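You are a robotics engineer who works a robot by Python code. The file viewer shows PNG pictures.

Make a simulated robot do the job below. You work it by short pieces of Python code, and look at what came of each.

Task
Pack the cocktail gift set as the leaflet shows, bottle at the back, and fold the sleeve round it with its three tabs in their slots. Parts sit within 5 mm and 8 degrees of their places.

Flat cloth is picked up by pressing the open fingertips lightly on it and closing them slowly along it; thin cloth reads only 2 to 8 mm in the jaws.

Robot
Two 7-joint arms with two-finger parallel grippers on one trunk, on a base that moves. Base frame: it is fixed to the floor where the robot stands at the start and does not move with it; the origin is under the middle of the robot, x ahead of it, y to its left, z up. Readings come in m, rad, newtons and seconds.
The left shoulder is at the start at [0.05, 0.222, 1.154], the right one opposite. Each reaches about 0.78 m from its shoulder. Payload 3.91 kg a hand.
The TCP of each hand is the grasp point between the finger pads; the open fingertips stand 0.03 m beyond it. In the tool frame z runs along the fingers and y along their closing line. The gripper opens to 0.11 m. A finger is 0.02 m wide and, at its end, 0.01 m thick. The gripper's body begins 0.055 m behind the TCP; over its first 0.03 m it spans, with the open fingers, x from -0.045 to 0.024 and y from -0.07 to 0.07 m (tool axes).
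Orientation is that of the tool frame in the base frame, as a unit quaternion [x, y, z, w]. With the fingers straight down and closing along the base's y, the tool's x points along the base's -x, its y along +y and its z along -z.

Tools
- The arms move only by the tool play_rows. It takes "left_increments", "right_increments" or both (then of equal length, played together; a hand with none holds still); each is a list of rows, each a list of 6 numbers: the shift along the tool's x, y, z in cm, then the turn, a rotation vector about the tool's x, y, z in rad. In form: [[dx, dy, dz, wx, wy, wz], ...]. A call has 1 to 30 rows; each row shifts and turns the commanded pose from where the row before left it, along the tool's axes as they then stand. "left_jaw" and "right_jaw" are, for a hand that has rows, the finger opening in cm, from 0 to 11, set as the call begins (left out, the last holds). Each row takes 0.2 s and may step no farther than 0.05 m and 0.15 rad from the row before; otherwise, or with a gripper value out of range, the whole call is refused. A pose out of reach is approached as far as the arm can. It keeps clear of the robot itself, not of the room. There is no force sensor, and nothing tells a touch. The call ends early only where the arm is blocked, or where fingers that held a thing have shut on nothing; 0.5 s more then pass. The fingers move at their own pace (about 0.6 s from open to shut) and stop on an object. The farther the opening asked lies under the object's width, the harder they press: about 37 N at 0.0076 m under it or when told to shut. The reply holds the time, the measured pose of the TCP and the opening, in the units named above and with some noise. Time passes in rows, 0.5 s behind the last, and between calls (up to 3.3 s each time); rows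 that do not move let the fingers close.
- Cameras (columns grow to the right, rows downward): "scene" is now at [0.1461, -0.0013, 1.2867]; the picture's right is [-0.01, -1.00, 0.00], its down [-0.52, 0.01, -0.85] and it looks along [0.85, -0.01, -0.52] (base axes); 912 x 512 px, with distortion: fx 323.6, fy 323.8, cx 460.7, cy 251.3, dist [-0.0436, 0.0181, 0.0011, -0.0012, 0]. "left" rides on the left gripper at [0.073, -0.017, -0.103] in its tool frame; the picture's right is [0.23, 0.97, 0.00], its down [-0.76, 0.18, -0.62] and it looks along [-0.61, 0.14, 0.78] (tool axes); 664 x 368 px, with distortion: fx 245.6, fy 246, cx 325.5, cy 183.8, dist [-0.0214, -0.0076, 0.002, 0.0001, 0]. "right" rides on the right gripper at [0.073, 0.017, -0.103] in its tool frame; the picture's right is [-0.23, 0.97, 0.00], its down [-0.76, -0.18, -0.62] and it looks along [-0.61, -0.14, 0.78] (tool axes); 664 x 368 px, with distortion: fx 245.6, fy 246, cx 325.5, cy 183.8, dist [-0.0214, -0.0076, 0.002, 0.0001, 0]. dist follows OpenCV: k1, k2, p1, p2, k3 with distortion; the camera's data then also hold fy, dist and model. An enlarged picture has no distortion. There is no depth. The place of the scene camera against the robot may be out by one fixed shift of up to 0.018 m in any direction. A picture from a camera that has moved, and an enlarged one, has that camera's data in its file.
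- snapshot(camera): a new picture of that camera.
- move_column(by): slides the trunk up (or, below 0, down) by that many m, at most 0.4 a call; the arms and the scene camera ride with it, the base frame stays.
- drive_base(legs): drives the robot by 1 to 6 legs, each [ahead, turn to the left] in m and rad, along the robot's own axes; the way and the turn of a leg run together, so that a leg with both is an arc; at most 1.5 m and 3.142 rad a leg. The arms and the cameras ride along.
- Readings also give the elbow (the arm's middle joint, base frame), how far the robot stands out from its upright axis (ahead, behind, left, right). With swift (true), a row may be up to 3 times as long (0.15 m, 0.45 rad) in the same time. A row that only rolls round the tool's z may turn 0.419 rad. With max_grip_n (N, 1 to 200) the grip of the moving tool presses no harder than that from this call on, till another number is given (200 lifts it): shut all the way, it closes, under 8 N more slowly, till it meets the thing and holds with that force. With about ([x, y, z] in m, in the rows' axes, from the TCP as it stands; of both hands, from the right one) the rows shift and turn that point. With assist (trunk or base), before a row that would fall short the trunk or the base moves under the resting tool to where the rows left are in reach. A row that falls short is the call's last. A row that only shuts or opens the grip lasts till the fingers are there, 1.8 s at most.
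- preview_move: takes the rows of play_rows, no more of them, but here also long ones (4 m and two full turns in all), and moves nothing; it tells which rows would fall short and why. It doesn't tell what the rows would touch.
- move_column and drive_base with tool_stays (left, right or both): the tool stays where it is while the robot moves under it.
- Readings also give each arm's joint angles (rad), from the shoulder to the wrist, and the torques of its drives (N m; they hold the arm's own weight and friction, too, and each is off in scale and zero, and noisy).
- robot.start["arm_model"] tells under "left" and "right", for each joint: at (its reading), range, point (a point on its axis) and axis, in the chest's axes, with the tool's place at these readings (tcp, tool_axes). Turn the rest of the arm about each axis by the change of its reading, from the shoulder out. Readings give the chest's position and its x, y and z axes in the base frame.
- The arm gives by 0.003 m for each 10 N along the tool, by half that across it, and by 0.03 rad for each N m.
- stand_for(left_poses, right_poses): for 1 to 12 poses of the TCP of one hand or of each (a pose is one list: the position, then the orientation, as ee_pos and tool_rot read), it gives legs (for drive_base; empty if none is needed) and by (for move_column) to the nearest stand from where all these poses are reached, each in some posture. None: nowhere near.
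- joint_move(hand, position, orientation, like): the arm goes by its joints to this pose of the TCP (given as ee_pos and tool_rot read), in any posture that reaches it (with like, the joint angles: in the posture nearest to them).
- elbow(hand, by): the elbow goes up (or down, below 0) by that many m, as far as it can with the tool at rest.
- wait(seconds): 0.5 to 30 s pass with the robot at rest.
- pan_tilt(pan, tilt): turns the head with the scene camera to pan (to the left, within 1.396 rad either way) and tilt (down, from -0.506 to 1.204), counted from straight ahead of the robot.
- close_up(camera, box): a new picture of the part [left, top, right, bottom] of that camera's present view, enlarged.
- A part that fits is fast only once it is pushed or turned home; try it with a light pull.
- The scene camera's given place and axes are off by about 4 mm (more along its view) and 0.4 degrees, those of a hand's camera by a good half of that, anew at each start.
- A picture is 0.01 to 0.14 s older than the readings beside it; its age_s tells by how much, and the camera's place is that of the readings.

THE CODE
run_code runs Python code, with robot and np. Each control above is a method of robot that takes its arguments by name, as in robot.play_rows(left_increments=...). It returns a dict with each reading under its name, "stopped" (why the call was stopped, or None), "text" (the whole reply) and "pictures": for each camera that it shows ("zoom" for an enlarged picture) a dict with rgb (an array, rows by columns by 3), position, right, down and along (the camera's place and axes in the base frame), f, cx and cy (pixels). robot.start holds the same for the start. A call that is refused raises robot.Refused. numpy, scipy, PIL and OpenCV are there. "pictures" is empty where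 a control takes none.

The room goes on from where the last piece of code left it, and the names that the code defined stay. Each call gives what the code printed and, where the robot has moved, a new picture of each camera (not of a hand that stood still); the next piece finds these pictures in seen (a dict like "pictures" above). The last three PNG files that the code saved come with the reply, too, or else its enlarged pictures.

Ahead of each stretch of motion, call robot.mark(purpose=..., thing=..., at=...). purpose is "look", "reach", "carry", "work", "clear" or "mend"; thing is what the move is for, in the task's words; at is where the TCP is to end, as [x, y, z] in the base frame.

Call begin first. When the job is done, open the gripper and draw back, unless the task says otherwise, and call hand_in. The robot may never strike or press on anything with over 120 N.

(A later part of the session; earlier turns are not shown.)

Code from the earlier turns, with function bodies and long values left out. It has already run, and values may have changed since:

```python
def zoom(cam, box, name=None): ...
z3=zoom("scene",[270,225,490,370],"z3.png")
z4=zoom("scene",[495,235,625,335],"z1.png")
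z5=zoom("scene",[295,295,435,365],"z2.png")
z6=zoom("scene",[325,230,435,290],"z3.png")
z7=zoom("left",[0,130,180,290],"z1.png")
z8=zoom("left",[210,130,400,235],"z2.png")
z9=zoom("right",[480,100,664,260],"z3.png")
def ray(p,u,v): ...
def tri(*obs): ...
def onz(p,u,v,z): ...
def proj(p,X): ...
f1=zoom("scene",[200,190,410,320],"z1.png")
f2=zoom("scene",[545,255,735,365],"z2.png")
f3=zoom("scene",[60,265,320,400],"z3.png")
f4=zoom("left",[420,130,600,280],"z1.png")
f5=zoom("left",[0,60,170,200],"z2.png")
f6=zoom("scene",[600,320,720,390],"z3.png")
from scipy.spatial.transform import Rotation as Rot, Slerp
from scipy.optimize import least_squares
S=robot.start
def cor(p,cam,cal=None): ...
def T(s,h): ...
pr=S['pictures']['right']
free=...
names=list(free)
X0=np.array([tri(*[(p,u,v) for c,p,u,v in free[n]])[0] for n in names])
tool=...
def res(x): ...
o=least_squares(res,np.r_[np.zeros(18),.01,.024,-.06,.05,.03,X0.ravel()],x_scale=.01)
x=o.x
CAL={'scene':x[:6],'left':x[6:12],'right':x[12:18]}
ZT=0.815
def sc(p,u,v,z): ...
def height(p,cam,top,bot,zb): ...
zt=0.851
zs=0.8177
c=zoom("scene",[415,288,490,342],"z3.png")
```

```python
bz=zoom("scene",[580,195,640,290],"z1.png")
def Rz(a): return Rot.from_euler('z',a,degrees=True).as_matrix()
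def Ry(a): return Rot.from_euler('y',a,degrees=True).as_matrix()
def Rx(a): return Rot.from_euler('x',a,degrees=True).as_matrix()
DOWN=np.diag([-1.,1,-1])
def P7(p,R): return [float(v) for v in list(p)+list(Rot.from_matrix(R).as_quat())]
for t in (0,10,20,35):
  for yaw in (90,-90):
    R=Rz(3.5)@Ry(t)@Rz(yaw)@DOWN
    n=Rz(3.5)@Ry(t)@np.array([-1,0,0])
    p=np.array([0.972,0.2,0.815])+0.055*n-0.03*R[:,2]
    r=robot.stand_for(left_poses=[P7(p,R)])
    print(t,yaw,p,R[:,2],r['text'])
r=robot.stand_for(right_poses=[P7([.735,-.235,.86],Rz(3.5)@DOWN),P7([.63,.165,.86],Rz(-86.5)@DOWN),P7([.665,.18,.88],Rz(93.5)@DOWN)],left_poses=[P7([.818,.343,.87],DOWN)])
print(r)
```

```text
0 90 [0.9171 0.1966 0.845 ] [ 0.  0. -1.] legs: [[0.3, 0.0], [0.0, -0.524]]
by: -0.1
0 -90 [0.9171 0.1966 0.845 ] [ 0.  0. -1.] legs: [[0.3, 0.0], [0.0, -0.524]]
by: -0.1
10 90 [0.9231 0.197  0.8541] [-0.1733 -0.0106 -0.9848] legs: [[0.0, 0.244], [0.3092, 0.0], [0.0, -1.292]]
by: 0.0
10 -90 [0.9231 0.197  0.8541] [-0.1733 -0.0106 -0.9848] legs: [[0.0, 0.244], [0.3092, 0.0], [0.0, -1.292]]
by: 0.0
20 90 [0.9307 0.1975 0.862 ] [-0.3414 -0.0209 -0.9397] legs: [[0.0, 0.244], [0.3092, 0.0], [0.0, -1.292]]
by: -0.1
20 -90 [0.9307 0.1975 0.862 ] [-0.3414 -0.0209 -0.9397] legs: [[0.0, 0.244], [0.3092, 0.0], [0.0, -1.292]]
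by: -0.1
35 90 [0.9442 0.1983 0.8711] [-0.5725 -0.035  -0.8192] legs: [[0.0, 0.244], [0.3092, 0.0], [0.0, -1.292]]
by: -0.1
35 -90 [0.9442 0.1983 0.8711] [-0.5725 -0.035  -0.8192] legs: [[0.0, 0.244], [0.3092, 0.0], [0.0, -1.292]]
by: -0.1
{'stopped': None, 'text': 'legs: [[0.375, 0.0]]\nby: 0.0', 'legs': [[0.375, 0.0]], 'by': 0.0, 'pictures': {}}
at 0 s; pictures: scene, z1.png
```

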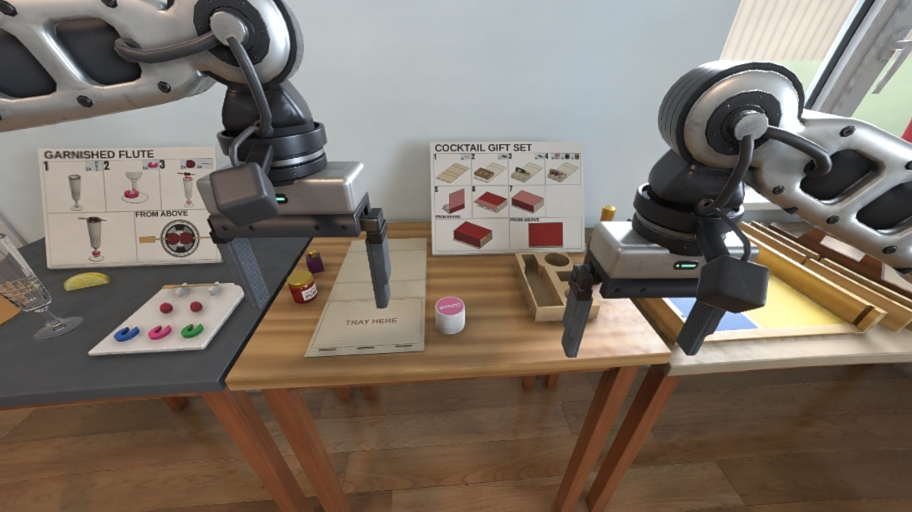

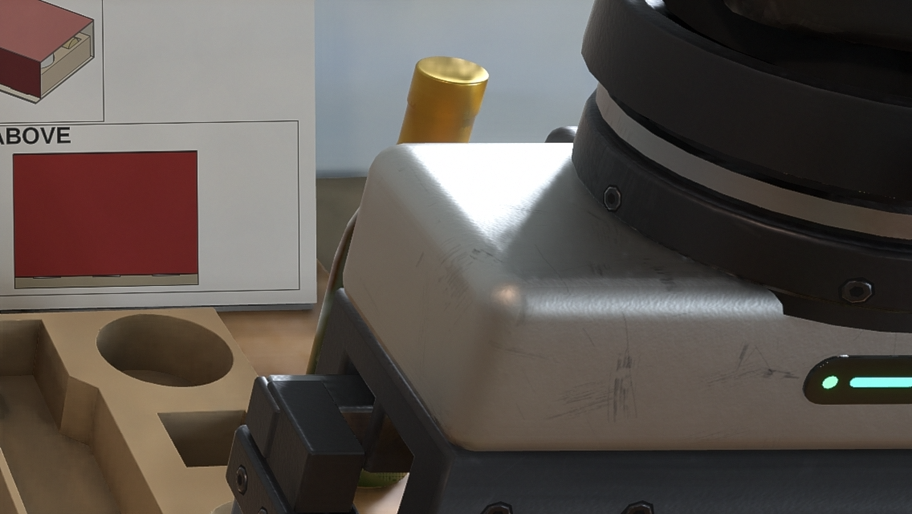

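```python
print('bottle top',tri((cor(bz,'scene'),452,70),(cor(z7,'left'),134,316)))
print('tin',tri((cor(c,'scene'),431,168),(cor(z8,'left'),82,187)))
AM=S['arm_model']
def fk(h,q,full=False):
    m=AM[h];R=np.eye(3);t=np.zeros(3);pts=[];axs=[]
    for i in range(7):
        a=np.array(m['axis'][i]);a=a/np.linalg.norm(a);p=np.array(m['point'][i])
        pts.append(R@p+t);axs.append(R@a)
        th=q[i]-m['at'][i];K=np.array([[0,-a[2],a[1]],[a[2],0,-a[0]],[-a[1],a[0],0]])
        Ri=np.eye(3)+np.sin(th)*K+(1-np.cos(th))*K@K
        t=t+R@(p-Ri@p);R=R@Ri
    P=R@np.array(m['tcp'])+t;RR=R@np.array(m['tool_axes']).T
    return (P,RR,np.array(pts),np.array(axs)) if full else (P,RR)
def ik(h,p,R,q0,chest,head=0.,it=80,null=0.15):
    Rc=Rz(np.degrees(head));p=Rc.T@(np.array(p)-chest);R=Rc.T@R
    rg=np.array(AM[h]['range']);mid=rg.mean(1);half=(rg[:,1]-rg[:,0])/2;q=np.array(q0,float)
    for k in range(it):
        P,RR,pts,axs=fk(h,q,True)
        e=np.r_[p-P,0.25*Rot.from_matrix(R@RR.T).as_rotvec()]
        J=np.r_[np.cross(axs,P-pts).T,0.25*axs.T]
        Ji=J.T@np.linalg.inv(J@J.T+1e-4*np.eye(6));dq=Ji@e
        if k<it-15:
            u=(q-mid)/half;dq+=(np.eye(7)-Ji@J)@(-null*u**7)
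        elif np.linalg.norm(e)<1e-5:break
        dq*=min(1,.25/(np.abs(dq).max()+1e-9));q=np.clip(q+dq,rg[:,0]+.02,rg[:,1]-.02)
    mg=np.minimum(q-rg[:,0],rg[:,1]-q)
    return q,np.linalg.norm(e),mg.min(),int(mg.argmin()),pts@Rc.T+chest
def simpath(h,poses,q,chest,head=0.,n=6):
    for (p0,R0),(p1,R1) in zip(poses[:-1],poses[1:]):
        rv=Rot.from_matrix(R1@R0.T).as_rotvec();w=0;mm=9
        for s in np.linspace(0,1,n+1)[1:]:
            q,e,m,j,pts=ik(h,np.array(p0)*(1-s)+np.array(p1)*s,Rot.from_rotvec(rv*s).as_matrix()@R0,q,chest,head,it=30);w=max(w,e);mm=min(mm,m)
        print(np.round(p1,3),'err %.4f minm %.2f m %.2f j%d'%(w,mm,m,j),np.round(q,2),'elb',np.round(pts[3],2),'wr',np.round(pts[5],2))
    return q
for bx,cz in ((0.26,1.154),(0.32,1.154)):
    ch=np.array([bx,0,cz]);print('--',ch)
    p,R=T(S,'right');p=p+[bx,0,0]
    Rb=Ry(-75)@DOWN
    Rp=Rz(3.5)@Rx(15)@Rz(90)@DOWN
    simpath('right',[(p,R),([.735,-.235,.86],Rz(3.5)@DOWN),([.7,-.1,.95],Rz(-30)@DOWN),([.63,.165,.86],Rz(-86.5)@DOWN),([.63,.1,.98],Rz(-60)@DOWN),([.64,-.34,.94],Rb),([.73,-.34,.89],Rb),([.7,-.3,1.0],Rb),([.665,.18,.88],Rp),([.62,0,.89],Rz(3.5)@DOWN),([.6,.1,.89],Rz(3.5)@DOWN)],S['right_joint angles'],ch)
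    p,R=T(S,'left');p=p+[bx,0,0]
    simpath('left',[(p,R),([.71,.33,.88],DOWN),([.6,.23,.88],DOWN),([.82,.34,.88],DOWN),([.6,.16,.88],DOWN),([.917,.2,.845],Rz(-86.5)@DOWN),([.923,.2,.854],Ry(10)@Rz(-86.5)@DOWN)],S['left_joint angles'],ch)
print(Rb,Rp)
```

```text
bottle top (array([ 0.7665, -0.3369,  1.0069]), array([0.0002, 0.0002]))
tin (array([0.6203, 0.0021, 0.8657]), array([0., 0.]))
-- [0.26  0.    1.154]
[ 0.735 -0.235  0.86 ] err 0.0000 minm 0.26 m 0.61 j6 [ 1.44  0.81 -1.72  1.59 -1.67  1.33 -2.39] elb [ 0.53 -0.42  1.12] wr [ 0.74 -0.23  1.05]
[ 0.7  -0.1   0.95] err 0.0000 minm 0.55 m 0.55 j5 [ 1.64  0.54 -1.71  1.74 -1.53  1.46 -1.43] elb [ 0.57 -0.36  1.17] wr [ 0.7  -0.1   1.14]
[0.63  0.165 0.86 ] err 0.0000 minm 0.10 m 0.10 j1 [ 1.39 -0.3  -1.73  1.15 -1.69  1.4  -0.16] elb [ 0.58 -0.12  1.1 ] wr [0.63 0.16 1.05]
[0.63 0.1  0.98] err 0.0000 minm 0.15 m 0.35 j1 [ 1.73 -0.05 -1.68  1.51 -1.41  1.46 -0.55] elb [ 0.6  -0.19  1.2 ] wr [0.63 0.1  1.17]
[ 0.64 -0.34  0.94] err 0.2057 minm 0.02 m 0.02 j2 [ 2.01  1.83 -2.55  2.49 -2.84  0.83 -1.37] elb [ 0.26 -0.51  1.11] wr [ 0.47 -0.33  1.03]
[ 0.73 -0.34  0.89] err 0.2801 minm 0.02 m 0.02 j4 [ 0.92  1.39 -1.66  2.27 -2.84  0.98 -1.2 ] elb [ 0.37 -0.51  1.11] wr [ 0.51 -0.3   0.97]
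[ 0.7 -0.3  1. ] err 0.2444 minm 0.02 m 0.02 j4 [-0.24  0.96  0.01  2.44 -2.84  0.9  -2.2 ] elb [ 0.29 -0.47  0.99] wr [ 0.51 -0.3   1.05]
[0.665 0.18  0.88 ] err 0.1072 minm 0.02 m 0.02 j6 [ 1.44 -0.2  -1.73  1.17 -1.57  1.15 -2.98] elb [ 0.6  -0.14  1.11] wr [0.67 0.13 1.06]
[0.62 0.   0.89] err 0.0186 minm 0.02 m 0.64 j5 [ 1.54  0.27 -1.78  1.83 -1.66  1.37 -1.63] elb [ 0.6  -0.28  1.14] wr [0.62 0.   1.08]
[0.6  0.1  0.89] err 0.0000 minm 0.34 m 0.34 j1 [ 1.52 -0.06 -1.76  1.58 -1.63  1.39 -1.54] elb [ 0.61 -0.18  1.13] wr [0.6  0.1  1.08]
[0.71 0.33 0.88] err 0.0000 minm 0.38 m 0.47 j6 [ 1.5   1.07 -1.75  1.67 -1.63  1.33 -2.53] elb [0.47 0.47 1.14] wr [0.71 0.33 1.07]
[0.6  0.23 0.88] err 0.0000 minm 0.32 m 0.32 j3 [ 1.38  1.09 -1.68  2.2  -1.8   1.4  -2.01] elb [0.46 0.48 1.12] wr [0.6  0.23 1.07]
[0.82 0.34 0.88] err 0.0000 minm 0.16 m 0.16 j6 [ 1.44  0.73 -1.63  1.02 -1.58  1.39 -2.84] elb [0.54 0.4  1.12] wr [0.82 0.34 1.07]
[0.6  0.16 0.88] err 0.0000 minm 0.34 m 0.34 j3 [ 1.42  0.85 -1.72  2.17 -1.8   1.41 -1.79] elb [0.52 0.43 1.12] wr [0.6  0.16 1.07]
[0.917 0.2   0.845] err 0.3988 minm 0.02 m 0.02 j6 [ 1.38  0.14 -1.61  0.34 -1.54  1.32 -2.98] elb [0.6  0.21 1.1 ] wr [0.89 0.21 1.04]
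[0.923 0.2   0.854] err 0.4036 minm 0.02 m 0.02 j3 [ 1.39  0.01 -1.54  0.05 -1.54  1.49 -2.98] elb [0.6  0.22 1.1 ] wr [0.89 0.21 1.05]
-- [0.32  0.    1.154]
[ 0.735 -0.235  0.86 ] err 0.0000 minm 0.26 m 0.64 j3 [ 1.42  0.94 -1.73  1.87 -1.74  1.33 -2.25] elb [ 0.56 -0.45  1.12] wr [ 0.73 -0.23  1.05]
[ 0.7  -0.1   0.95] err 0.0000 minm 0.52 m 0.52 j3 [ 1.65  0.61 -1.7   1.99 -1.55  1.46 -1.24] elb [ 0.62 -0.38  1.17] wr [ 0.7  -0.1   1.14]
[0.63  0.165 0.86 ] err 0.0000 minm 0.12 m 0.12 j1 [ 1.39 -0.29 -1.75  1.38 -1.72  1.41  0.06] elb [ 0.64 -0.12  1.1 ] wr [0.63 0.16 1.05]
[0.63 0.1  0.98] err 0.0000 minm 0.16 m 0.34 j1 [ 1.75 -0.06 -1.67  1.71 -1.4   1.43 -0.34] elb [ 0.66 -0.18  1.21] wr [0.63 0.1  1.17]
[ 0.64 -0.34  0.94] err 0.2735 minm 0.02 m 0.02 j1 [ 2.2   2.55 -2.55  2.49 -2.84  0.36 -2.71] elb [ 0.18 -0.4   1.  ] wr [ 0.47 -0.36  1.01]
[ 0.73 -0.34  0.89] err 0.1889 minm 0.02 m 0.02 j1 [ 2.6   2.55 -2.55  2.32 -2.84  0.46 -2.87] elb [ 0.26 -0.4   0.94] wr [ 0.53 -0.4   1.03]
[ 0.7 -0.3  1. ] err 0.1737 minm 0.02 m 0.02 j1 [ 2.59  2.55 -2.55  2.49 -2.84  0.83 -2.66] elb [ 0.26 -0.4   0.94] wr [ 0.52 -0.36  1.06]
[0.665 0.18  0.88 ] err 0.2009 minm 0.02 m 0.02 j6 [ 1.52 -0.18 -1.82  1.42 -1.58  1.07 -2.98] elb [ 0.66 -0.15  1.13] wr [0.67 0.13 1.06]
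[0.62 0.   0.89] err 0.0000 minm 0.18 m 0.48 j3 [ 1.54  0.26 -1.81  2.03 -1.71  1.37 -1.41] elb [ 0.66 -0.28  1.14] wr [ 0.62 -0.    1.08]
[0.6  0.1  0.89] err 0.0000 minm 0.31 m 0.31 j1 [ 1.52 -0.09 -1.78  1.77 -1.66  1.38 -1.33] elb [ 0.66 -0.18  1.14] wr [0.6  0.1  1.08]
[0.71 0.33 0.88] err 0.0000 minm 0.38 m 0.57 j6 [ 1.49  1.24 -1.76  1.93 -1.69  1.33 -2.43] elb [0.49 0.5  1.14] wr [0.71 0.33 1.07]
[0.6  0.23 0.88] err 0.0000 minm 0.10 m 0.10 j3 [ 1.3   1.2  -1.65  2.42 -1.89  1.42 -1.9 ] elb [0.49 0.49 1.12] wr [0.6  0.23 1.07]
[0.82 0.34 0.88] err 0.0000 minm 0.23 m 0.33 j6 [ 1.42  0.94 -1.62  1.41 -1.63  1.39 -2.67] elb [0.56 0.45 1.12] wr [0.82 0.34 1.07]
[0.6  0.16 0.88] err 0.0000 minm 0.12 m 0.12 j3 [ 1.37  0.9  -1.73  2.39 -1.89  1.45 -1.63] elb [0.56 0.44 1.11] wr [0.6  0.16 1.07]
[0.917 0.2   0.845] err 0.3085 minm 0.02 m 0.02 j6 [ 1.4   0.33 -1.69  0.76 -1.55  1.33 -2.98] elb [0.65 0.3  1.1 ] wr [0.92 0.2  1.04]
[0.923 0.2   0.854] err 0.3830 minm 0.02 m 0.02 j6 [ 1.38  0.07 -1.57  0.21 -1.56  1.54 -2.98] elb [0.66 0.22 1.1 ] wr [0.95 0.2  1.04]
[[-0.2588  0.      0.9659]
 [ 0.      1.      0.    ]
 [-0.9659  0.     -0.2588]] [[ 0.059  -0.9981 -0.0158]
 [-0.9641 -0.061   0.2583]
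 [-0.2588  0.     -0.9659]]
at 0 s; pictures: none, as the robot has not moved
```

```python
ps=S['pictures']['scene']
print('legL',sc(f3,705,455,0.775),sc(f3,800,450,0.775),sc(f3,855,447,0.77),'legR',sc(f6,160,338,0.775),sc(f6,305,328,0.775))
print('leaflet top',[ (ray(cor(ps,'scene'),431,142)[0]+ray(cor(ps,'scene'),431,142)[1]*s) for s in (.78,.82,.86)])
def YW(a): return Rz(a)@DOWN
for bx,by,cz,hd in ((0.28,0.0,1.154,0),(0.28,0.05,1.154,0.0),(0.28,0.04,1.154,.15),(0.28,0.04,1.154,.28)):
    ch=np.array([bx,by,cz]);print('--',ch,hd);H=Rz(np.degrees(hd))
    p,R=T(S,'right');p=H@p+[bx,by,0];R=H@R
    Rb=Rz(3.5)@Rx(-70)@YW(-90)
    Rp=Rz(3.5)@Rx(20)@YW(-90)
    simpath('right',[(p,R),([.735,-.235,.86],YW(3.5)),([.7,-.1,.95],YW(-30)),([.63,.165,.86],YW(-86.5)),([.63,.1,.98],YW(-86.5)),([.76,-.25,.94],Rb),([.766,-.337,.91],Rb),([.74,-.25,1.0],Rb),([.665,.17,.88],Rp),([.62,0,.89],YW(-86.5)),([.6,.1,.89],YW(-86.5))],S['right_joint angles'],ch,hd)
    p,R=T(S,'left');p=H@p+[bx,by,0];R=H@R
    simpath('left',[(p,R),([.71,.33,.88],DOWN),([.6,.23,.88],DOWN),([.82,.34,.88],YW(90)),([.6,.16,.88],YW(90)),([.917,.2,.845],YW(93.5)),([.923,.2,.854],Ry(10)@YW(93.5))],S['left_joint angles'],ch,hd)
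print(Rb,Rp)
```

```text
8] elb [ 0.62 -0.18  1.1 ] wr [0.67 0.11 1.06]
[0.62 0.   0.89] err 0.0000 minm 0.38 m 0.61 j3 [ 1.53  0.27 -1.78  1.9  -1.68  1.37  0.02] elb [ 0.62 -0.28  1.14] wr [ 0.62 -0.    1.08]
[0.6  0.1  0.89] err 0.0000 minm 0.33 m 0.33 j1 [ 1.52 -0.07 -1.76  1.65 -1.64  1.39  0.1 ] elb [ 0.63 -0.18  1.13] wr [0.6  0.1  1.08]
[0.71 0.33 0.88] err 0.0000 minm 0.38 m 0.51 j6 [ 1.49  1.13 -1.75  1.76 -1.65  1.33 -2.49] elb [0.47 0.48 1.14] wr [0.71 0.33 1.07]
[0.6  0.23 0.88] err 0.0000 minm 0.24 m 0.24 j3 [ 1.36  1.13 -1.67  2.27 -1.83  1.41 -1.97] elb [0.47 0.48 1.12] wr [0.6  0.23 1.07]
[0.82 0.34 0.88] err 0.0000 minm 0.38 m 0.60 j5 [ 1.41  0.81 -1.59  1.17 -1.62  1.41 -1.2 ] elb [0.55 0.42 1.12] wr [0.82 0.34 1.07]
[0.6  0.16 0.88] err 0.0000 minm 0.27 m 0.27 j3 [ 1.39  0.87 -1.7   2.25 -1.83  1.44 -0.17] elb [0.53 0.44 1.11] wr [0.6  0.16 1.07]
[0.917 0.2   0.845] err 0.0118 minm 0.27 m 0.27 j3 [ 1.37  0.11 -1.6   0.3  -1.58  1.36 -1.31] elb [0.62 0.2  1.09] wr [0.9  0.2  1.04]
[0.923 0.2   0.854] err 0.0436 minm 0.27 m 0.27 j3 [ 1.39  0.12 -1.6   0.3  -1.55  1.52 -1.32] elb [0.62 0.2  1.1 ] wr [0.91 0.2  1.05]
-- [0.28  0.05  1.154] 0.0
[ 0.735 -0.235  0.86 ] err 0.0000 minm 0.26 m 0.53 j6 [ 1.42  0.96 -1.71  1.67 -1.68  1.32 -2.48] elb [ 0.51 -0.41  1.12] wr [ 0.74 -0.23  1.05]
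[ 0.7  -0.1   0.95] err 0.0000 minm 0.53 m 0.53 j5 [ 1.63  0.72 -1.69  1.88 -1.55  1.48 -1.46] elb [ 0.57 -0.35  1.17] wr [ 0.7  -0.1   1.14]
[0.63  0.165 0.86 ] err 0.0000 minm 0.28 m 0.28 j1 [ 1.43 -0.12 -1.77  1.46 -1.7   1.38 -0.03] elb [ 0.62 -0.12  1.11] wr [0.63 0.16 1.05]
[0.63 0.1  0.98] err 0.0000 minm 0.33 m 0.51 j1 [ 1.76  0.11 -1.7   1.75 -1.4   1.43 -0.02] elb [ 0.62 -0.19  1.21] wr [0.63 0.1  1.17]
[ 0.76 -0.25  0.94] err 0.0000 minm 0.09 m 0.09 j5 [ 1.76  0.3  -2.39  1.5  -1.89  1.92 -0.48] elb [ 0.62 -0.25  1.19] wr [ 0.75 -0.07  1.  ]
[ 0.766 -0.337  0.91 ] err 0.0000 minm 0.09 m 0.13 j5 [ 1.63  0.55 -2.3   1.47 -2.19  1.87 -0.61] elb [ 0.59 -0.31  1.16] wr [ 0.76 -0.16  0.97]
[ 0.74 -0.25  1.  ] err 0.0000 minm 0.07 m 0.07 j5 [ 1.96  0.32 -2.44  1.68 -1.77  1.94 -0.47] elb [ 0.6  -0.25  1.25] wr [ 0.73 -0.07  1.06]
[0.665 0.17  0.88 ] err 0.0000 minm 0.17 m 0.48 j1 [ 1.43  0.08 -1.72  1.54 -1.66  1.06 -0.17] elb [ 0.62 -0.18  1.11] wr [0.67 0.11 1.06]
[0.62 0.   0.89] err 0.0000 minm 0.49 m 0.49 j3 [ 1.53  0.44 -1.78  2.02 -1.71  1.38 -0.04] elb [ 0.61 -0.28  1.14] wr [ 0.62 -0.    1.08]
[0.6  0.1  0.89] err 0.0000 minm 0.50 m 0.50 j1 [ 1.53  0.1  -1.78  1.82 -1.66  1.37  0.11] elb [ 0.63 -0.18  1.14] wr [0.6  0.1  1.08]
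[0.71 0.33 0.88] err 0.0000 minm 0.38 m 0.66 j6 [ 1.51  1.03 -1.77  1.81 -1.67  1.34 -2.34] elb [0.5  0.52 1.14] wr [0.71 0.33 1.07]
[0.6  0.23 0.88] err 0.0000 minm 0.25 m 0.25 j3 [ 1.4   0.95 -1.71  2.26 -1.83  1.42 -1.8 ] elb [0.52 0.5  1.12] wr [0.6  0.23 1.07]
[0.82 0.34 0.88] err 0.0000 minm 0.38 m 0.61 j5 [ 1.43  0.74 -1.62  1.23 -1.62  1.4  -1.07] elb [0.56 0.46 1.12] wr [0.82 0.34 1.07]
[0.6  0.16 0.88] err 0.0000 minm 0.32 m 0.32 j3 [ 1.43  0.68 -1.74  2.19 -1.81  1.43 -0.03] elb [0.57 0.44 1.12] wr [0.6  0.16 1.07]
[0.917 0.2   0.845] err 0.0149 minm 0.30 m 0.30 j3 [ 1.38  0.04 -1.63  0.33 -1.58  1.35 -1.21] elb [0.62 0.23 1.09] wr [0.9  0.2  1.04]
[0.923 0.2   0.854] err 0.0459 minm 0.30 m 0.30 j3 [ 1.4   0.05 -1.62  0.33 -1.52  1.5  -1.23] elb [0.62 0.23 1.1 ] wr [0.9  0.21 1.05]
-- [0.28  0.04  1.154] 0.15
[ 0.735 -0.235  0.86 ] err 0.0000 minm 0.25 m 0.60 j6 [ 1.38  1.19 -1.68  1.82 -1.71  1.31 -2.41] elb [ 0.53 -0.42  1.13] wr [ 0.74 -0.23  1.05]
[ 0.7  -0.1   0.95] err 0.0000 minm 0.49 m 0.49 j3 [ 1.6   0.92 -1.65  2.02 -1.58  1.51 -1.37] elb [ 0.59 -0.37  1.16] wr [ 0.7  -0.1   1.14]
[0.63  0.165 0.86 ] err 0.0000 minm 0.43 m 0.43 j1 [ 1.44  0.03 -1.77  1.57 -1.71  1.37  0.09] elb [ 0.65 -0.12  1.11] wr [0.63 0.16 1.05]
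[0.63 0.1  0.98] err 0.0000 minm 0.47 m 0.58 j5 [ 1.77  0.26 -1.72  1.86 -1.41  1.43  0.1 ] elb [ 0.66 -0.19  1.21] wr [0.63 0.1  1.17]
[ 0.76 -0.25  0.94] err 0.0000 minm 0.05 m 0.05 j5 [ 1.8   0.48 -2.43  1.65 -1.86  1.95 -0.37] elb [ 0.64 -0.26  1.2 ] wr [ 0.75 -0.07  1.  ]
[ 0.766 -0.337  0.91 ] err 0.0000 minm 0.05 m 0.08 j5 [ 1.66  0.76 -2.33  1.63 -2.19  1.93 -0.52] elb [ 0.62 -0.33  1.16] wr [ 0.76 -0.16  0.97]
[ 0.74 -0.25  1.  ] err 0.0000 minm 0.02 m 0.03 j5 [ 2.01  0.5  -2.49  1.82 -1.74  1.98 -0.36] elb [ 0.63 -0.27  1.25] wr [ 0.73 -0.07  1.06]
[0.665 0.17  0.88 ] err 0.0000 minm 0.14 m 0.64 j1 [ 1.44  0.24 -1.73  1.66 -1.71  1.05 -0.03] elb [ 0.66 -0.18  1.11] wr [0.67 0.11 1.06]
[0.62 0.   0.89] err 0.0000 minm 0.38 m 0.38 j3 [ 1.51  0.6  -1.78  2.13 -1.74  1.39  0.08] elb [ 0.64 -0.28  1.13] wr [ 0.62 -0.    1.08]
[0.6  0.1  0.89] err 0.0000 minm 0.41 m 0.59 j3 [ 1.53  0.23 -1.78  1.92 -1.69  1.38  0.22] elb [ 0.66 -0.18  1.14] wr [0.6  0.1  1.08]
[0.71 0.33 0.88] err 0.0000 minm 0.39 m 0.57 j6 [ 1.52  0.8  -1.77  1.65 -1.63  1.34 -2.43] elb [0.48 0.5  1.14] wr [0.71 0.33 1.07]
[0.6  0.23 0.88] err 0.0000 minm 0.38 m 0.38 j3 [ 1.45  0.77 -1.75  2.14 -1.78  1.4  -1.9 ] elb [0.49 0.49 1.12] wr [0.6  0.23 1.07]
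[0.82 0.34 0.88] err 0.0000 minm 0.52 m 0.61 j5 [ 1.45  0.47 -1.64  0.98 -1.59  1.4  -1.2 ] elb [0.55 0.42 1.12] wr [0.82 0.34 1.07]
[0.6  0.16 0.88] err 0.0000 minm 0.44 m 0.44 j3 [ 1.46  0.52 -1.76  2.07 -1.77  1.4  -0.15] elb [0.54 0.44 1.12] wr [0.6  0.16 1.07]
[0.917 0.2   0.845] err 0.0429 minm 0.30 m 0.31 j3 [ 1.38 -0.08 -1.64  0.34 -1.59  1.32 -1.22] elb [0.59 0.23 1.09] wr [0.87 0.21 1.04]
[0.923 0.2   0.854] err 0.0732 minm 0.31 m 0.31 j3 [ 1.4  -0.08 -1.65  0.34 -1.52  1.47 -1.23] elb [0.59 0.23 1.1 ] wr [0.87 0.21 1.05]
-- [0.28  0.04  1.154] 0.28
[ 0.735 -0.235  0.86 ] err 0.0000 minm 0.24 m 0.59 j3 [ 1.31  1.41 -1.64  1.92 -1.73  1.28 -2.39] elb [ 0.53 -0.42  1.14] wr [ 0.74 -0.23  1.05]
[ 0.7  -0.1   0.95] err 0.0000 minm 0.37 m 0.37 j3 [ 1.52  1.13 -1.56  2.14 -1.61  1.55 -1.33] elb [ 0.6  -0.37  1.15] wr [ 0.7  -0.1   1.14]
[0.63  0.165 0.86 ] err 0.0000 minm 0.38 m 0.59 j1 [ 1.43  0.19 -1.76  1.7  -1.74  1.38  0.19] elb [ 0.68 -0.11  1.11] wr [0.63 0.16 1.05]
[0.63 0.1  0.98] err 0.0000 minm 0.53 m 0.53 j3 [ 1.77  0.42 -1.72  1.98 -1.43  1.43  0.19] elb [ 0.68 -0.18  1.21] wr [0.63 0.1  1.17]
[ 0.76 -0.25  0.94] err 0.0001 minm 0.02 m 0.02 j5 [ 1.83  0.68 -2.47  1.78 -1.88  1.99 -0.3 ] elb [ 0.66 -0.27  1.2 ] wr [ 0.75 -0.07  1.  ]
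[ 0.766 -0.337  0.91 ] err 0.0005 minm 0.02 m 0.03 j5 [ 1.66  0.99 -2.32  1.75 -2.25  1.98 -0.49] elb [ 0.63 -0.34  1.16] wr [ 0.76 -0.16  0.97]
[ 0.74 -0.25  1.  ] err 0.0148 minm 0.02 m 0.02 j2 [ 2.08  0.69 -2.55  1.95 -1.76  1.99 -0.29] elb [ 0.65 -0.27  1.25] wr [ 0.73 -0.07  1.07]
[0.665 0.17  0.88 ] err 0.0000 minm 0.10 m 0.72 j3 [ 1.43  0.4  -1.73  1.79 -1.77  1.05  0.07] elb [ 0.68 -0.18  1.11] wr [0.67 0.11 1.06]
[0.62 0.   0.89] err 0.0000 minm 0.27 m 0.27 j3 [ 1.48  0.77 -1.76  2.24 -1.78  1.41  0.15] elb [ 0.66 -0.28  1.13] wr [ 0.62 -0.    1.08]
[0.6  0.1  0.89] err 0.0000 minm 0.30 m 0.48 j3 [ 1.51  0.38 -1.78  2.03 -1.72  1.39  0.32] elb [ 0.69 -0.17  1.13] wr [0.6  0.1  1.08]
[0.71 0.33 0.88] err 0.0000 minm 0.39 m 0.50 j6 [ 1.52  0.59 -1.77  1.5  -1.6   1.34 -2.5 ] elb [0.47 0.48 1.14] wr [0.71 0.33 1.07]
[0.6  0.23 0.88] err 0.0000 minm 0.49 m 0.49 j3 [ 1.49  0.59 -1.77  2.02 -1.74  1.38 -1.97] elb [0.47 0.48 1.13] wr [0.6  0.23 1.07]
[0.82 0.34 0.88] err 0.0000 minm 0.59 m 0.59 j1 [ 1.45  0.19 -1.65  0.69 -1.57  1.41 -1.34] elb [0.54 0.38 1.12] wr [0.82 0.34 1.07]
[0.6  0.16 0.88] err 0.0000 minm 0.56 m 0.56 j3 [ 1.49  0.36 -1.77  1.96 -1.73  1.39 -0.23] elb [0.52 0.43 1.13] wr [0.6  0.16 1.07]
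[0.917 0.2   0.845] err 0.0712 minm 0.16 m 0.18 j1 [ 1.37 -0.23 -1.66  0.3  -1.59  1.32 -1.25] elb [0.56 0.23 1.1 ] wr [0.84 0.21 1.04]
[0.923 0.2   0.854] err 0.1009 minm 0.18 m 0.18 j1 [ 1.4  -0.22 -1.64  0.3  -1.55  1.48 -1.26] elb [0.56 0.23 1.1 ] wr [0.84 0.21 1.06]
[[-0.0209  0.9981  0.0574]
 [ 0.3414  0.061  -0.9379]
 [-0.9397 -0.     -0.342 ]] [[-0.0574  0.9981 -0.0209]
 [ 0.9379  0.061   0.3414]
 [ 0.342   0.     -0.9397]]
at 0 s; pictures: none, as the robot has not moved
```

```python
print('legL',sc(f3,705,455,0.785),sc(f3,800,450,0.785),sc(f3,855,447,0.785),'legR',sc(f6,160,338,0.785),sc(f6,305,328,0.785))
print('table thick',sc(f6,508,315,0.785))
pl=S['pictures']['left']
g1=zoom('left',[330,40,480,160],'z1.png')
g2=zoom('scene',[170,360,420,512],'z2.png')
print('leg foot',onz(cor(pl,'left'),367,62,0),onz(cor(pl,'left'),207,37,0))
print('leaflet top',[ (ray(cor(ps,'scene'),431,142)[0]+ray(cor(ps,'scene'),431,142)[1]*s) for s in (.78,.82,.86)])
print('leaflet top',[ (ray(cor(ps,'scene'),584,140)[0]+ray(cor(ps,'scene'),584,140)[1]*s) for s in (.86,.9,.94)])
print('flute',sc(ps,57,328,ZT))
```

```text
legL [0.494  0.3305 0.785 ] [0.4963 0.2841 0.785 ] [0.4976 0.257  0.785 ] legR [ 0.5351 -0.3187  0.785 ] [ 0.5378 -0.3585  0.785 ]
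table thick [ 0.5413 -0.4147  0.785 ]
leg foot [0.5246 0.346  0.    ] [ 0.5818 -0.3633  0.    ]
leaflet top [array([0.9014, 0.0461, 1.1093]), array([0.9403, 0.049 , 1.1002]), array([0.9791, 0.0518, 1.0911])]
leaflet top [array([ 0.9275, -0.3167,  1.1103]), array([ 0.9639, -0.331 ,  1.1021]), array([ 1.0004, -0.3453,  1.0939])]
flute [0.6169 0.7912 0.815 ]
at 0 s; pictures: z1.png, z2.png
```

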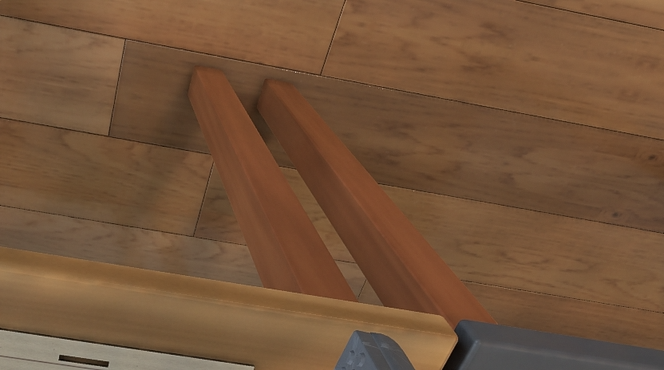

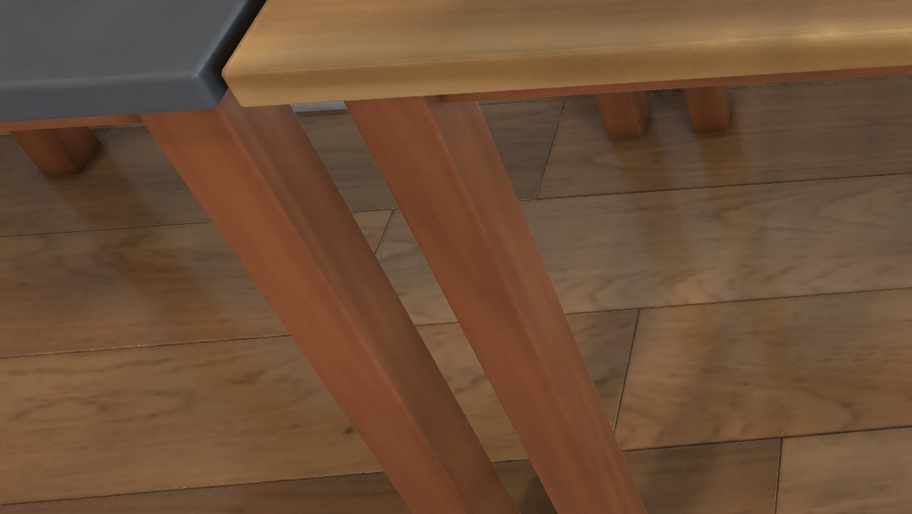

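```python
robot.mark(purpose="reach",thing="tray",at=[0.65,-0.15,1.067])
r=robot.drive_base(legs=[[0.146,0.19],[0.146,-0.19]])
print(r['text'])
r=robot.pan_tilt(pan=0.0,tilt=0.93)
print(r['text']);ST=r
```

```text
t: 2.6
left_ee_pos: [0.6758, 0.1511, 1.1095]
left_tool_rot: [-0.002, 1.0, 0.0, 0.0]
left_opening: 0.11
left_joint angles: [1.937, 0.646, -1.517, 1.873, -1.206, 1.74, -1.874]
left_joint torques: [9.97, -1.34, 4.77, -1.75, 0.16, -0.01, -0.07]
left_elbow: [0.5709, 0.4164, 1.2448]
right_ee_pos: [0.6509, -0.1519, 1.0663]
right_tool_rot: [0.0, 1.0, 0.0, 0.0]
right_opening: 0.1101
right_joint angles: [1.45, 0.82, -1.051, 2.089, -1.422, 1.986, -1.864]
right_joint torques: [10.33, -0.7, 3.67, -0.89, 0.11, 0.03, -0.03]
right_elbow: [0.5556, -0.3986, 1.136]
trunk travel left (down, up): [-0.396, 0.086]
robot x, y, heading: [0.2929, 0.0249, 0.003]
stands out: [0.43, 0.293, 0.444, 0.497]
chest position: [0.2912, 0.0284, 1.1548]
chest axes: [[1.0, 0.0028, -0.0002], [-0.0028, 1.0, 0.0001], [0.0002, -0.0001, 1.0]]
head pan, tilt: [-0.012, 0.552]
t: 3.9
left_ee_pos: [0.6763, 0.1512, 1.1096]
left_tool_rot: [-0.002, 1.0, 0.0, 0.0]
left_opening: 0.11
left_joint angles: [1.937, 0.646, -1.517, 1.873, -1.206, 1.74, -1.874]
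left_joint torques: [10.3, -1.74, 4.81, -1.79, 0.16, -0.01, -0.07]
left_elbow: [0.5718, 0.4133, 1.2447]
right_ee_pos: [0.6513, -0.1518, 1.0665]
right_tool_rot: [-0.002, 1.0, 0.0, 0.0]
right_opening: 0.1101
right_joint angles: [1.45, 0.82, -1.049, 2.089, -1.422, 1.986, -1.864]
right_joint torques: [10.07, -0.28, 3.71, -0.73, 0.1, 0.01, -0.01]
right_elbow: [0.5587, -0.4004, 1.14]
trunk travel left (down, up): [-0.396, 0.086]
robot x, y, heading: [0.293, 0.0309, 0.002]
stands out: [0.43, 0.293, 0.444, 0.497]
chest position: [0.2916, 0.0285, 1.1548]
chest axes: [[1.0, 0.0025, 0.0], [-0.0025, 1.0, 0.0], [0.0, 0.0, 1.0]]
head pan, tilt: [0.0, 0.932]
at 4 s; pictures: scene, right, left
```

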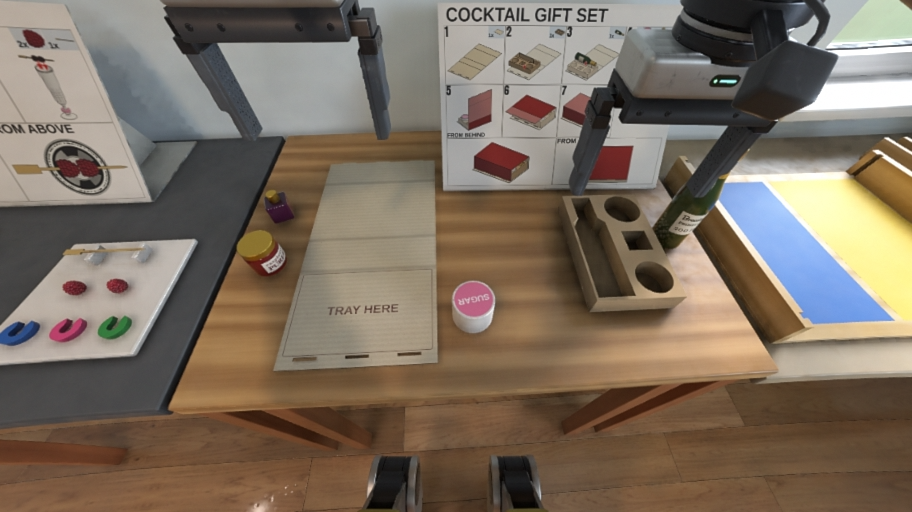

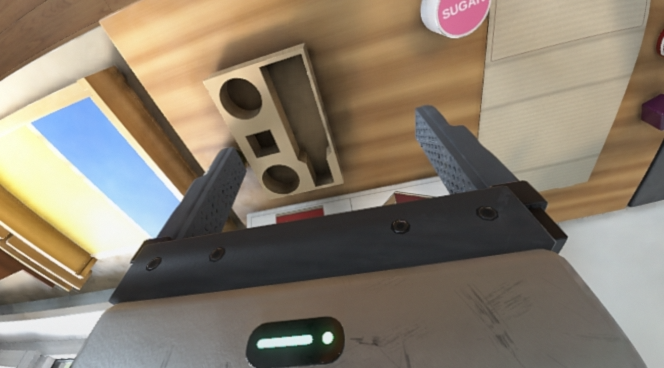

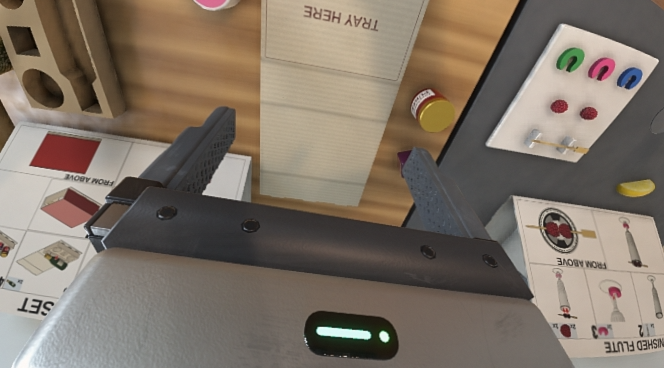

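```python
h1=zoom('scene',[545,185,735,320],'z1.png')
h2=zoom('right',[180,35,370,210],'z2.png')
h3=zoom('scene',[265,255,450,380],'z3.png')
```

```text
at 4 s; pictures: z1.png, z2.png, z3.png
```

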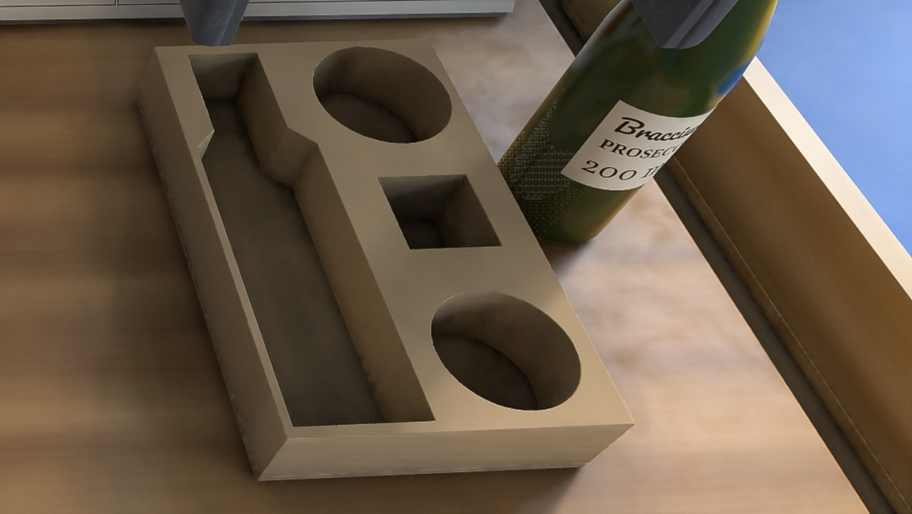

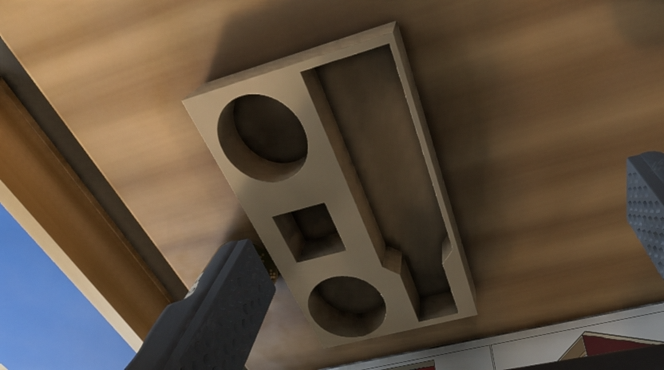

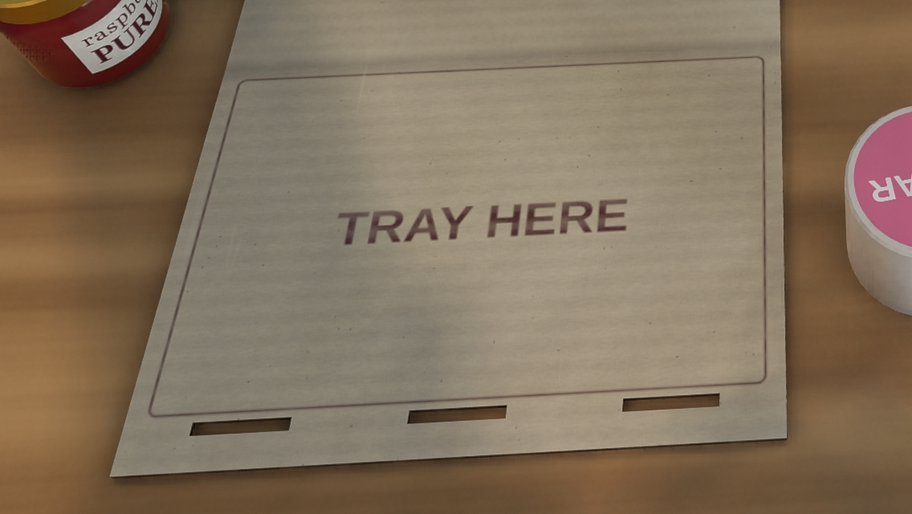

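```python
h4=zoom('scene',[225,150,450,285],'z1.png')
h5=zoom('left',[240,40,470,215],'z2.png')
h6=zoom('right',[460,0,664,200],'z3.png')
```

```text
at 4 s; pictures: z1.png, z2.png, z3.png
```

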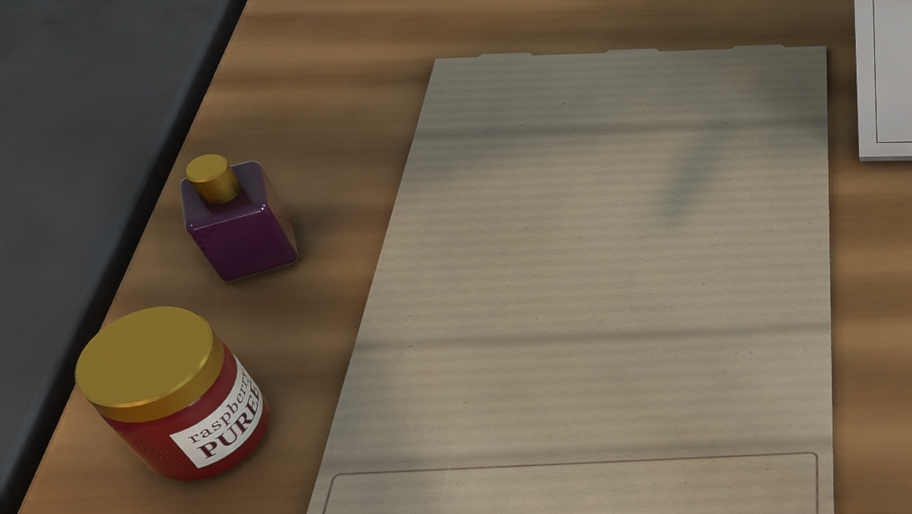

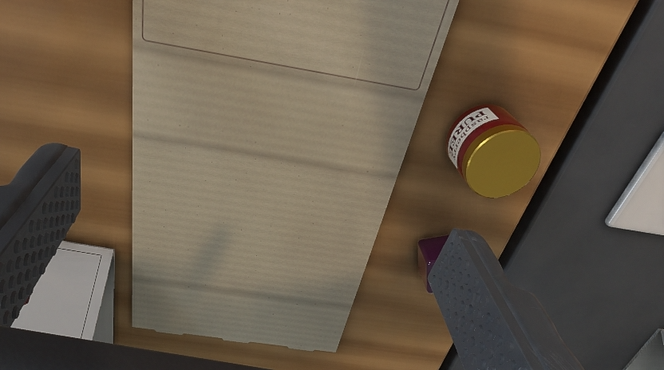

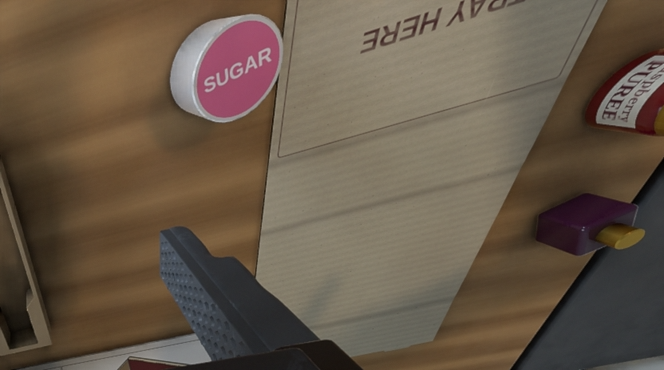

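```python
def add(n,*o): free.setdefault(n,[]).extend(o)
add('NL',('scene',h3,110,476));add('NR',('scene',h3,787,438))
add('s1',('scene',h3,241,426.5));add('s2',('scene',h3,457.5,414.5));add('s3',('scene',h3,671,402.5))
add('FL',('scene',z6,226,98),('scene',h4,435,59),('left',h5,336,352),('right',h6,435,341))
add('FR',('scene',z6,844,77),('scene',h4,826,46),('left',h5,132.5,327))
add('oFR',('scene',z5,829,50),('scene',h3,763,56.5),('left',h5,142,40),('right',h6,278,157))
add('oFL',('scene',z5,227,78),('scene',h3,239,81),('left',h5,419,90),('right',h6,558,77))
add('trayNR',('scene',h1,634,424),('right',h2,182,101));add('trayNRb',('scene',h1,583,466))
add('trayNL',('scene',z4,334,367),('scene',h1,287,438),('right',h2,393,33))
add('trayNLb',('scene',z4,324,441),('scene',h1,258,480),('right',h2,396,21))
add('trayFL',('scene',z4,221,95),('scene',h1,155,47),('right',h2,468,317))
add('trayFR',('scene',z4,483,87),('scene',h1,430,39))
add('trNL',('scene',z4,340,365),('scene',h1,292,427),('right',h2,390,43))
add('trNR',('scene',z4,474,360),('scene',h1,436,420),('right',h2,300,71))
add('nkFL',('scene',z4,254,100),('scene',h1,188,55),('right',h2,458,313))
add('nkFR',('scene',z4,319,97),('scene',h1,256,52),('right',h2,419,321))
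add('sqFL',('scene',z4,429,186),('scene',h1,378,177),('right',h2,296,262))
add('sqNL',('scene',z4,457,238),('scene',h1,410,249),('right',h2,325,203))
free['sqFL'][-1]=('right',h2,346,251)
add('sqFR',('scene',h1,467,175),('right',h2,296,262))
add('sqNR',('scene',h1,502,246),('right',h2,272,216))
add('jar',('scene',h4,145,357),('left',h5,503.5,163))
add('cap',('scene',h4,207,168),('right',h6,627,238))
add('tin',('scene',c,431,171),('left',z8,82,187),('right',h6,238.5,69))
add('btop',('scene',bz,452,70),('left',z7,134,316))
SL=['NL','NR','s1','s2','s3','oFR','oFL'];TT=['trayNR','trayNL','trayFL','trayFR','trNL','trNR','nkFL','nkFR','sqFL','sqNL','sqFR','sqNR']
def BA():
    global CAL,PT
    names=list(free);X0=np.array([tri(*[(cor(p,c),u,v) for c,p,u,v in free[n]])[0] for n in names])
    def res(x):
        cal={'scene':x[:6],'left':x[6:12],'right':x[12:18]};g=x[18:23];X=dict(zip(names,x[23:].reshape(-1,3)));cc={}
        def C(p,c):
            if id(p) not in cc: cc[id(p)]=cor(p,c,cal)
            return cc[id(p)]
        r=list(x[:3]/.01)+list(x[3:6]/.006)+list(x[6:9]/.002)+list(x[9:12]/.0035)+list(x[12:15]/.002)+list(x[15:18]/.0035)
        for n in names:
            for c,p,u,v in free[n]: r+=list((proj(C(p,c),X[n])[0]-[u,v])/p['f']/.002)
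        for h,c,p,u,v,fn in tool:
            t,R=T(S,h);r+=list((proj(C(p,c),t+R@np.array(fn(g)))[0]-[u,v])/p['f']/.005)
        for G in (SL,TT):
            z=np.array([X[n][2] for n in G]);r+=list((z-z.mean())/.0002)
        return np.array(r)
    o=least_squares(res,np.r_[CAL['scene'],CAL['left'],CAL['right'],.01,.024,-.06,.05,.03,X0.ravel()],x_scale=.01,loss='soft_l1',max_nfev=25)
    x=o.x;print(x[:18].reshape(3,6),x[18:23],o.cost,len(o.fun),np.abs(o.fun).max())
    CAL={'scene':x[:6],'left':x[6:12],'right':x[12:18]};PT=dict(zip(names,x[23:].reshape(-1,3)))
    for n in names:print(n,PT[n])
BA()
```

```text
[[ 0.0075  0.0013 -0.0016 -0.0036  0.0059 -0.0029]
 [-0.0012  0.0007 -0.0035 -0.0006 -0.0019 -0.0008]
 [ 0.0014  0.0015 -0.0004  0.0005  0.0062 -0.0008]] [ 0.0094  0.0226 -0.0633  0.0461  0.0254] 38.84884790013754 263 5.787998839157507
NL [0.5354 0.2624 0.8225]
NR [0.548  0.049  0.8226]
s1 [0.5512 0.226  0.8225]
s2 [0.5552 0.1566 0.8225]
s3 [0.5596 0.0874 0.8225]
rasp [0.6319 0.5696 0.8539]
plate [0.5328 0.634  0.8396]
tabR [ 0.5391 -0.4101  0.8177]
trayNR [ 0.6299 -0.3     0.8553]
trayNRb [ 0.6285 -0.2994  0.8219]
jar [0.7043 0.3246 0.874 ]
cap [0.8101 0.3381 0.8732]
FL [0.9473 0.2854 0.8268]
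FR [0.9675 0.0736 0.8216]
oFR [0.6951 0.065  0.8226]
oFL [0.6825 0.265  0.8226]
trayNL [ 0.6233 -0.1689  0.8553]
trayNLb [ 0.6224 -0.1692  0.8215]
trayFL [ 0.8291 -0.161   0.8553]
trayFR [ 0.8341 -0.2898  0.8553]
trNL [ 0.6276 -0.1719  0.8553]
trNR [ 0.6303 -0.2261  0.8553]
nkFL [ 0.8229 -0.1728  0.8553]
nkFR [ 0.8243 -0.2049  0.8553]
sqFL [ 0.7493 -0.2399  0.8553]
sqNL [ 0.7106 -0.2415  0.8553]
sqFR [ 0.7502 -0.2786  0.8553]
sqNR [ 0.7119 -0.2801  0.8553]
tin [0.6168 0.0028 0.8696]
btop [ 0.7658 -0.3366  1.0082]
at 4 s; pictures: none, as the robot has not moved
```

```python
nm={id(v):k for k,v in list(globals().items()) if isinstance(v,dict) and 'rgb' in v}
for n in free:
    print(n,[(nm.get(id(p)),tuple(np.round(proj(cor(p,c_),PT[n])[0]-[u,v],1).tolist())) for c_,p,u,v in free[n]])
for k in ('z4','z5','bz','h1','h3','h4','h2','h6','h5'):
    p=globals()[k];print(k,p['position'],p['along'],p['f'])
```

```text
NL [('z5', (0.0, 0.2)), ('z8', (-2.5, 2.2)), ('z9', (0.8, -0.8)), ('h3', (1.2, -0.3))]
NR [('z5', (-1.0, 0.9)), ('z8', (-0.6, 0.4)), ('h3', (-0.2, 0.2))]
s1 [('z5', (-0.2, 0.6)), ('z8', (-2.2, 1.0)), ('z9', (0.4, -0.6)), ('h3', (0.2, -0.5))]
s2 [('z5', (-0.1, 1.5)), ('z8', (-1.2, 0.6)), ('z9', (0.5, 0.1)), ('h3', (0.1, 0.3))]
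s3 [('z5', (0.1, 1.3)), ('z8', (-1.1, 0.5)), ('z9', (0.6, -0.2)), ('h3', (0.4, -0.3))]
rasp [('f3', (-0.7, -0.5)), ('f4', (-0.3, -0.2))]
plate [('f3', (-0.2, -0.2)), ('f4', (-0.1, -0.1))]
tabR [('f6', (-0.5, 1.6)), ('f5', (-0.1, 0.2))]
trayNR [('z4', (0.5, 0.6)), ('f5', (-0.7, 0.6)), ('h1', (-0.3, -1.3)), ('h2', (0.3, -0.5))]
trayNRb [('z4', (-0.1, -0.0)), ('f5', (0.4, 0.3)), ('h1', (1.3, 0.5))]
jar [('f1', (0.9, 0.9)), ('z9', (-0.2, 0.4)), ('h4', (1.5, 0.2)), ('h5', (1.7, 0.1))]
cap [('f1', (1.2, 1.2)), ('z9', (0.3, -0.6)), ('h4', (1.3, 2.0)), ('h6', (0.2, 0.9))]
FL [('z6', (0.9, -4.6)), ('h4', (0.4, -1.6)), ('h5', (1.1, -1.1)), ('h6', (-0.2, 0.0))]
FR [('z6', (2.0, -1.3)), ('h4', (1.9, -1.9)), ('h5', (1.1, -0.6))]
oFR [('z5', (-1.2, 0.7)), ('h3', (-0.6, 0.4)), ('h5', (5.9, -1.4)), ('h6', (-0.7, 1.0))]
oFL [('z5', (0.5, 0.9)), ('h3', (-0.0, 0.6)), ('h5', (3.0, -0.6)), ('h6', (-0.3, 0.4))]
trayNL [('z4', (-1.3, 8.2)), ('h1', (-0.5, -1.2)), ('h2', (-0.3, 0.0))]
trayNLb [('z4', (-1.2, -0.1)), ('h1', (-0.5, -0.4)), ('h2', (-0.3, -0.1))]
trayFL [('z4', (5.8, -1.9)), ('h1', (5.1, -2.2)), ('h2', (5.8, -0.8))]
trayFR [('z4', (-0.1, -0.2)), ('h1', (0.1, 0.1))]
trNL [('z4', (-2.1, 2.6)), ('h1', (-0.4, -0.7)), ('h2', (-0.4, 0.0))]
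trNR [('z4', (0.0, 2.1)), ('h1', (-0.8, 0.7)), ('h2', (-0.2, 0.3))]
nkFL [('z4', (-1.3, -0.2)), ('h1', (-0.3, -0.7)), ('h2', (-0.3, -0.2))]
nkFR [('z4', (-1.8, 0.9)), ('h1', (-0.4, 0.5)), ('h2', (-0.3, 0.3))]
sqFL [('z4', (-0.5, -0.1)), ('h1', (-0.2, -1.2)), ('h2', (-0.2, -0.3))]
sqNL [('z4', (-1.2, -0.3)), ('h1', (-0.7, -1.1)), ('h2', (-0.5, -0.2))]
sqFR [('h1', (-0.5, -0.3)), ('h2', (-0.2, -0.1))]
sqNR [('h1', (-0.4, -0.1)), ('h2', (-0.1, -0.0))]
tin [('c', (-3.8, -0.2)), ('z8', (-0.2, 0.3)), ('h6', (-0.1, -0.1))]
btop [('bz', (0.0, -0.0)), ('z7', (0.0, -0.0))]
z4 [ 0.1461 -0.0013  1.2867] [ 0.8516 -0.0108 -0.5241] 1642.1
z5 [ 0.1461 -0.0013  1.2867] [ 0.8516 -0.0108 -0.5241] 2079.5
bz [ 0.1461 -0.0013  1.2867] [ 0.8516 -0.0108 -0.5241] 1726.3
h1 [0.4164 0.0289 1.2499] [ 0.5967  0.002  -0.8025] 1201.3
h3 [0.4164 0.0289 1.2499] [ 0.5967  0.002  -0.8025] 1310.6
h4 [0.4164 0.0289 1.2499] [ 0.5967  0.002  -0.8025] 1208.6
h2 [ 0.5763 -0.1348  1.1698] [ 0.607  -0.1395 -0.7824] 509.0
h6 [ 0.5763 -0.1348  1.1698] [ 0.607  -0.1395 -0.7824] 368.3
h5 [0.602  0.1322 1.2134] [ 0.6074  0.1428 -0.7815] 509.9
at 4 s; pictures: none, as the robot has not moved
```

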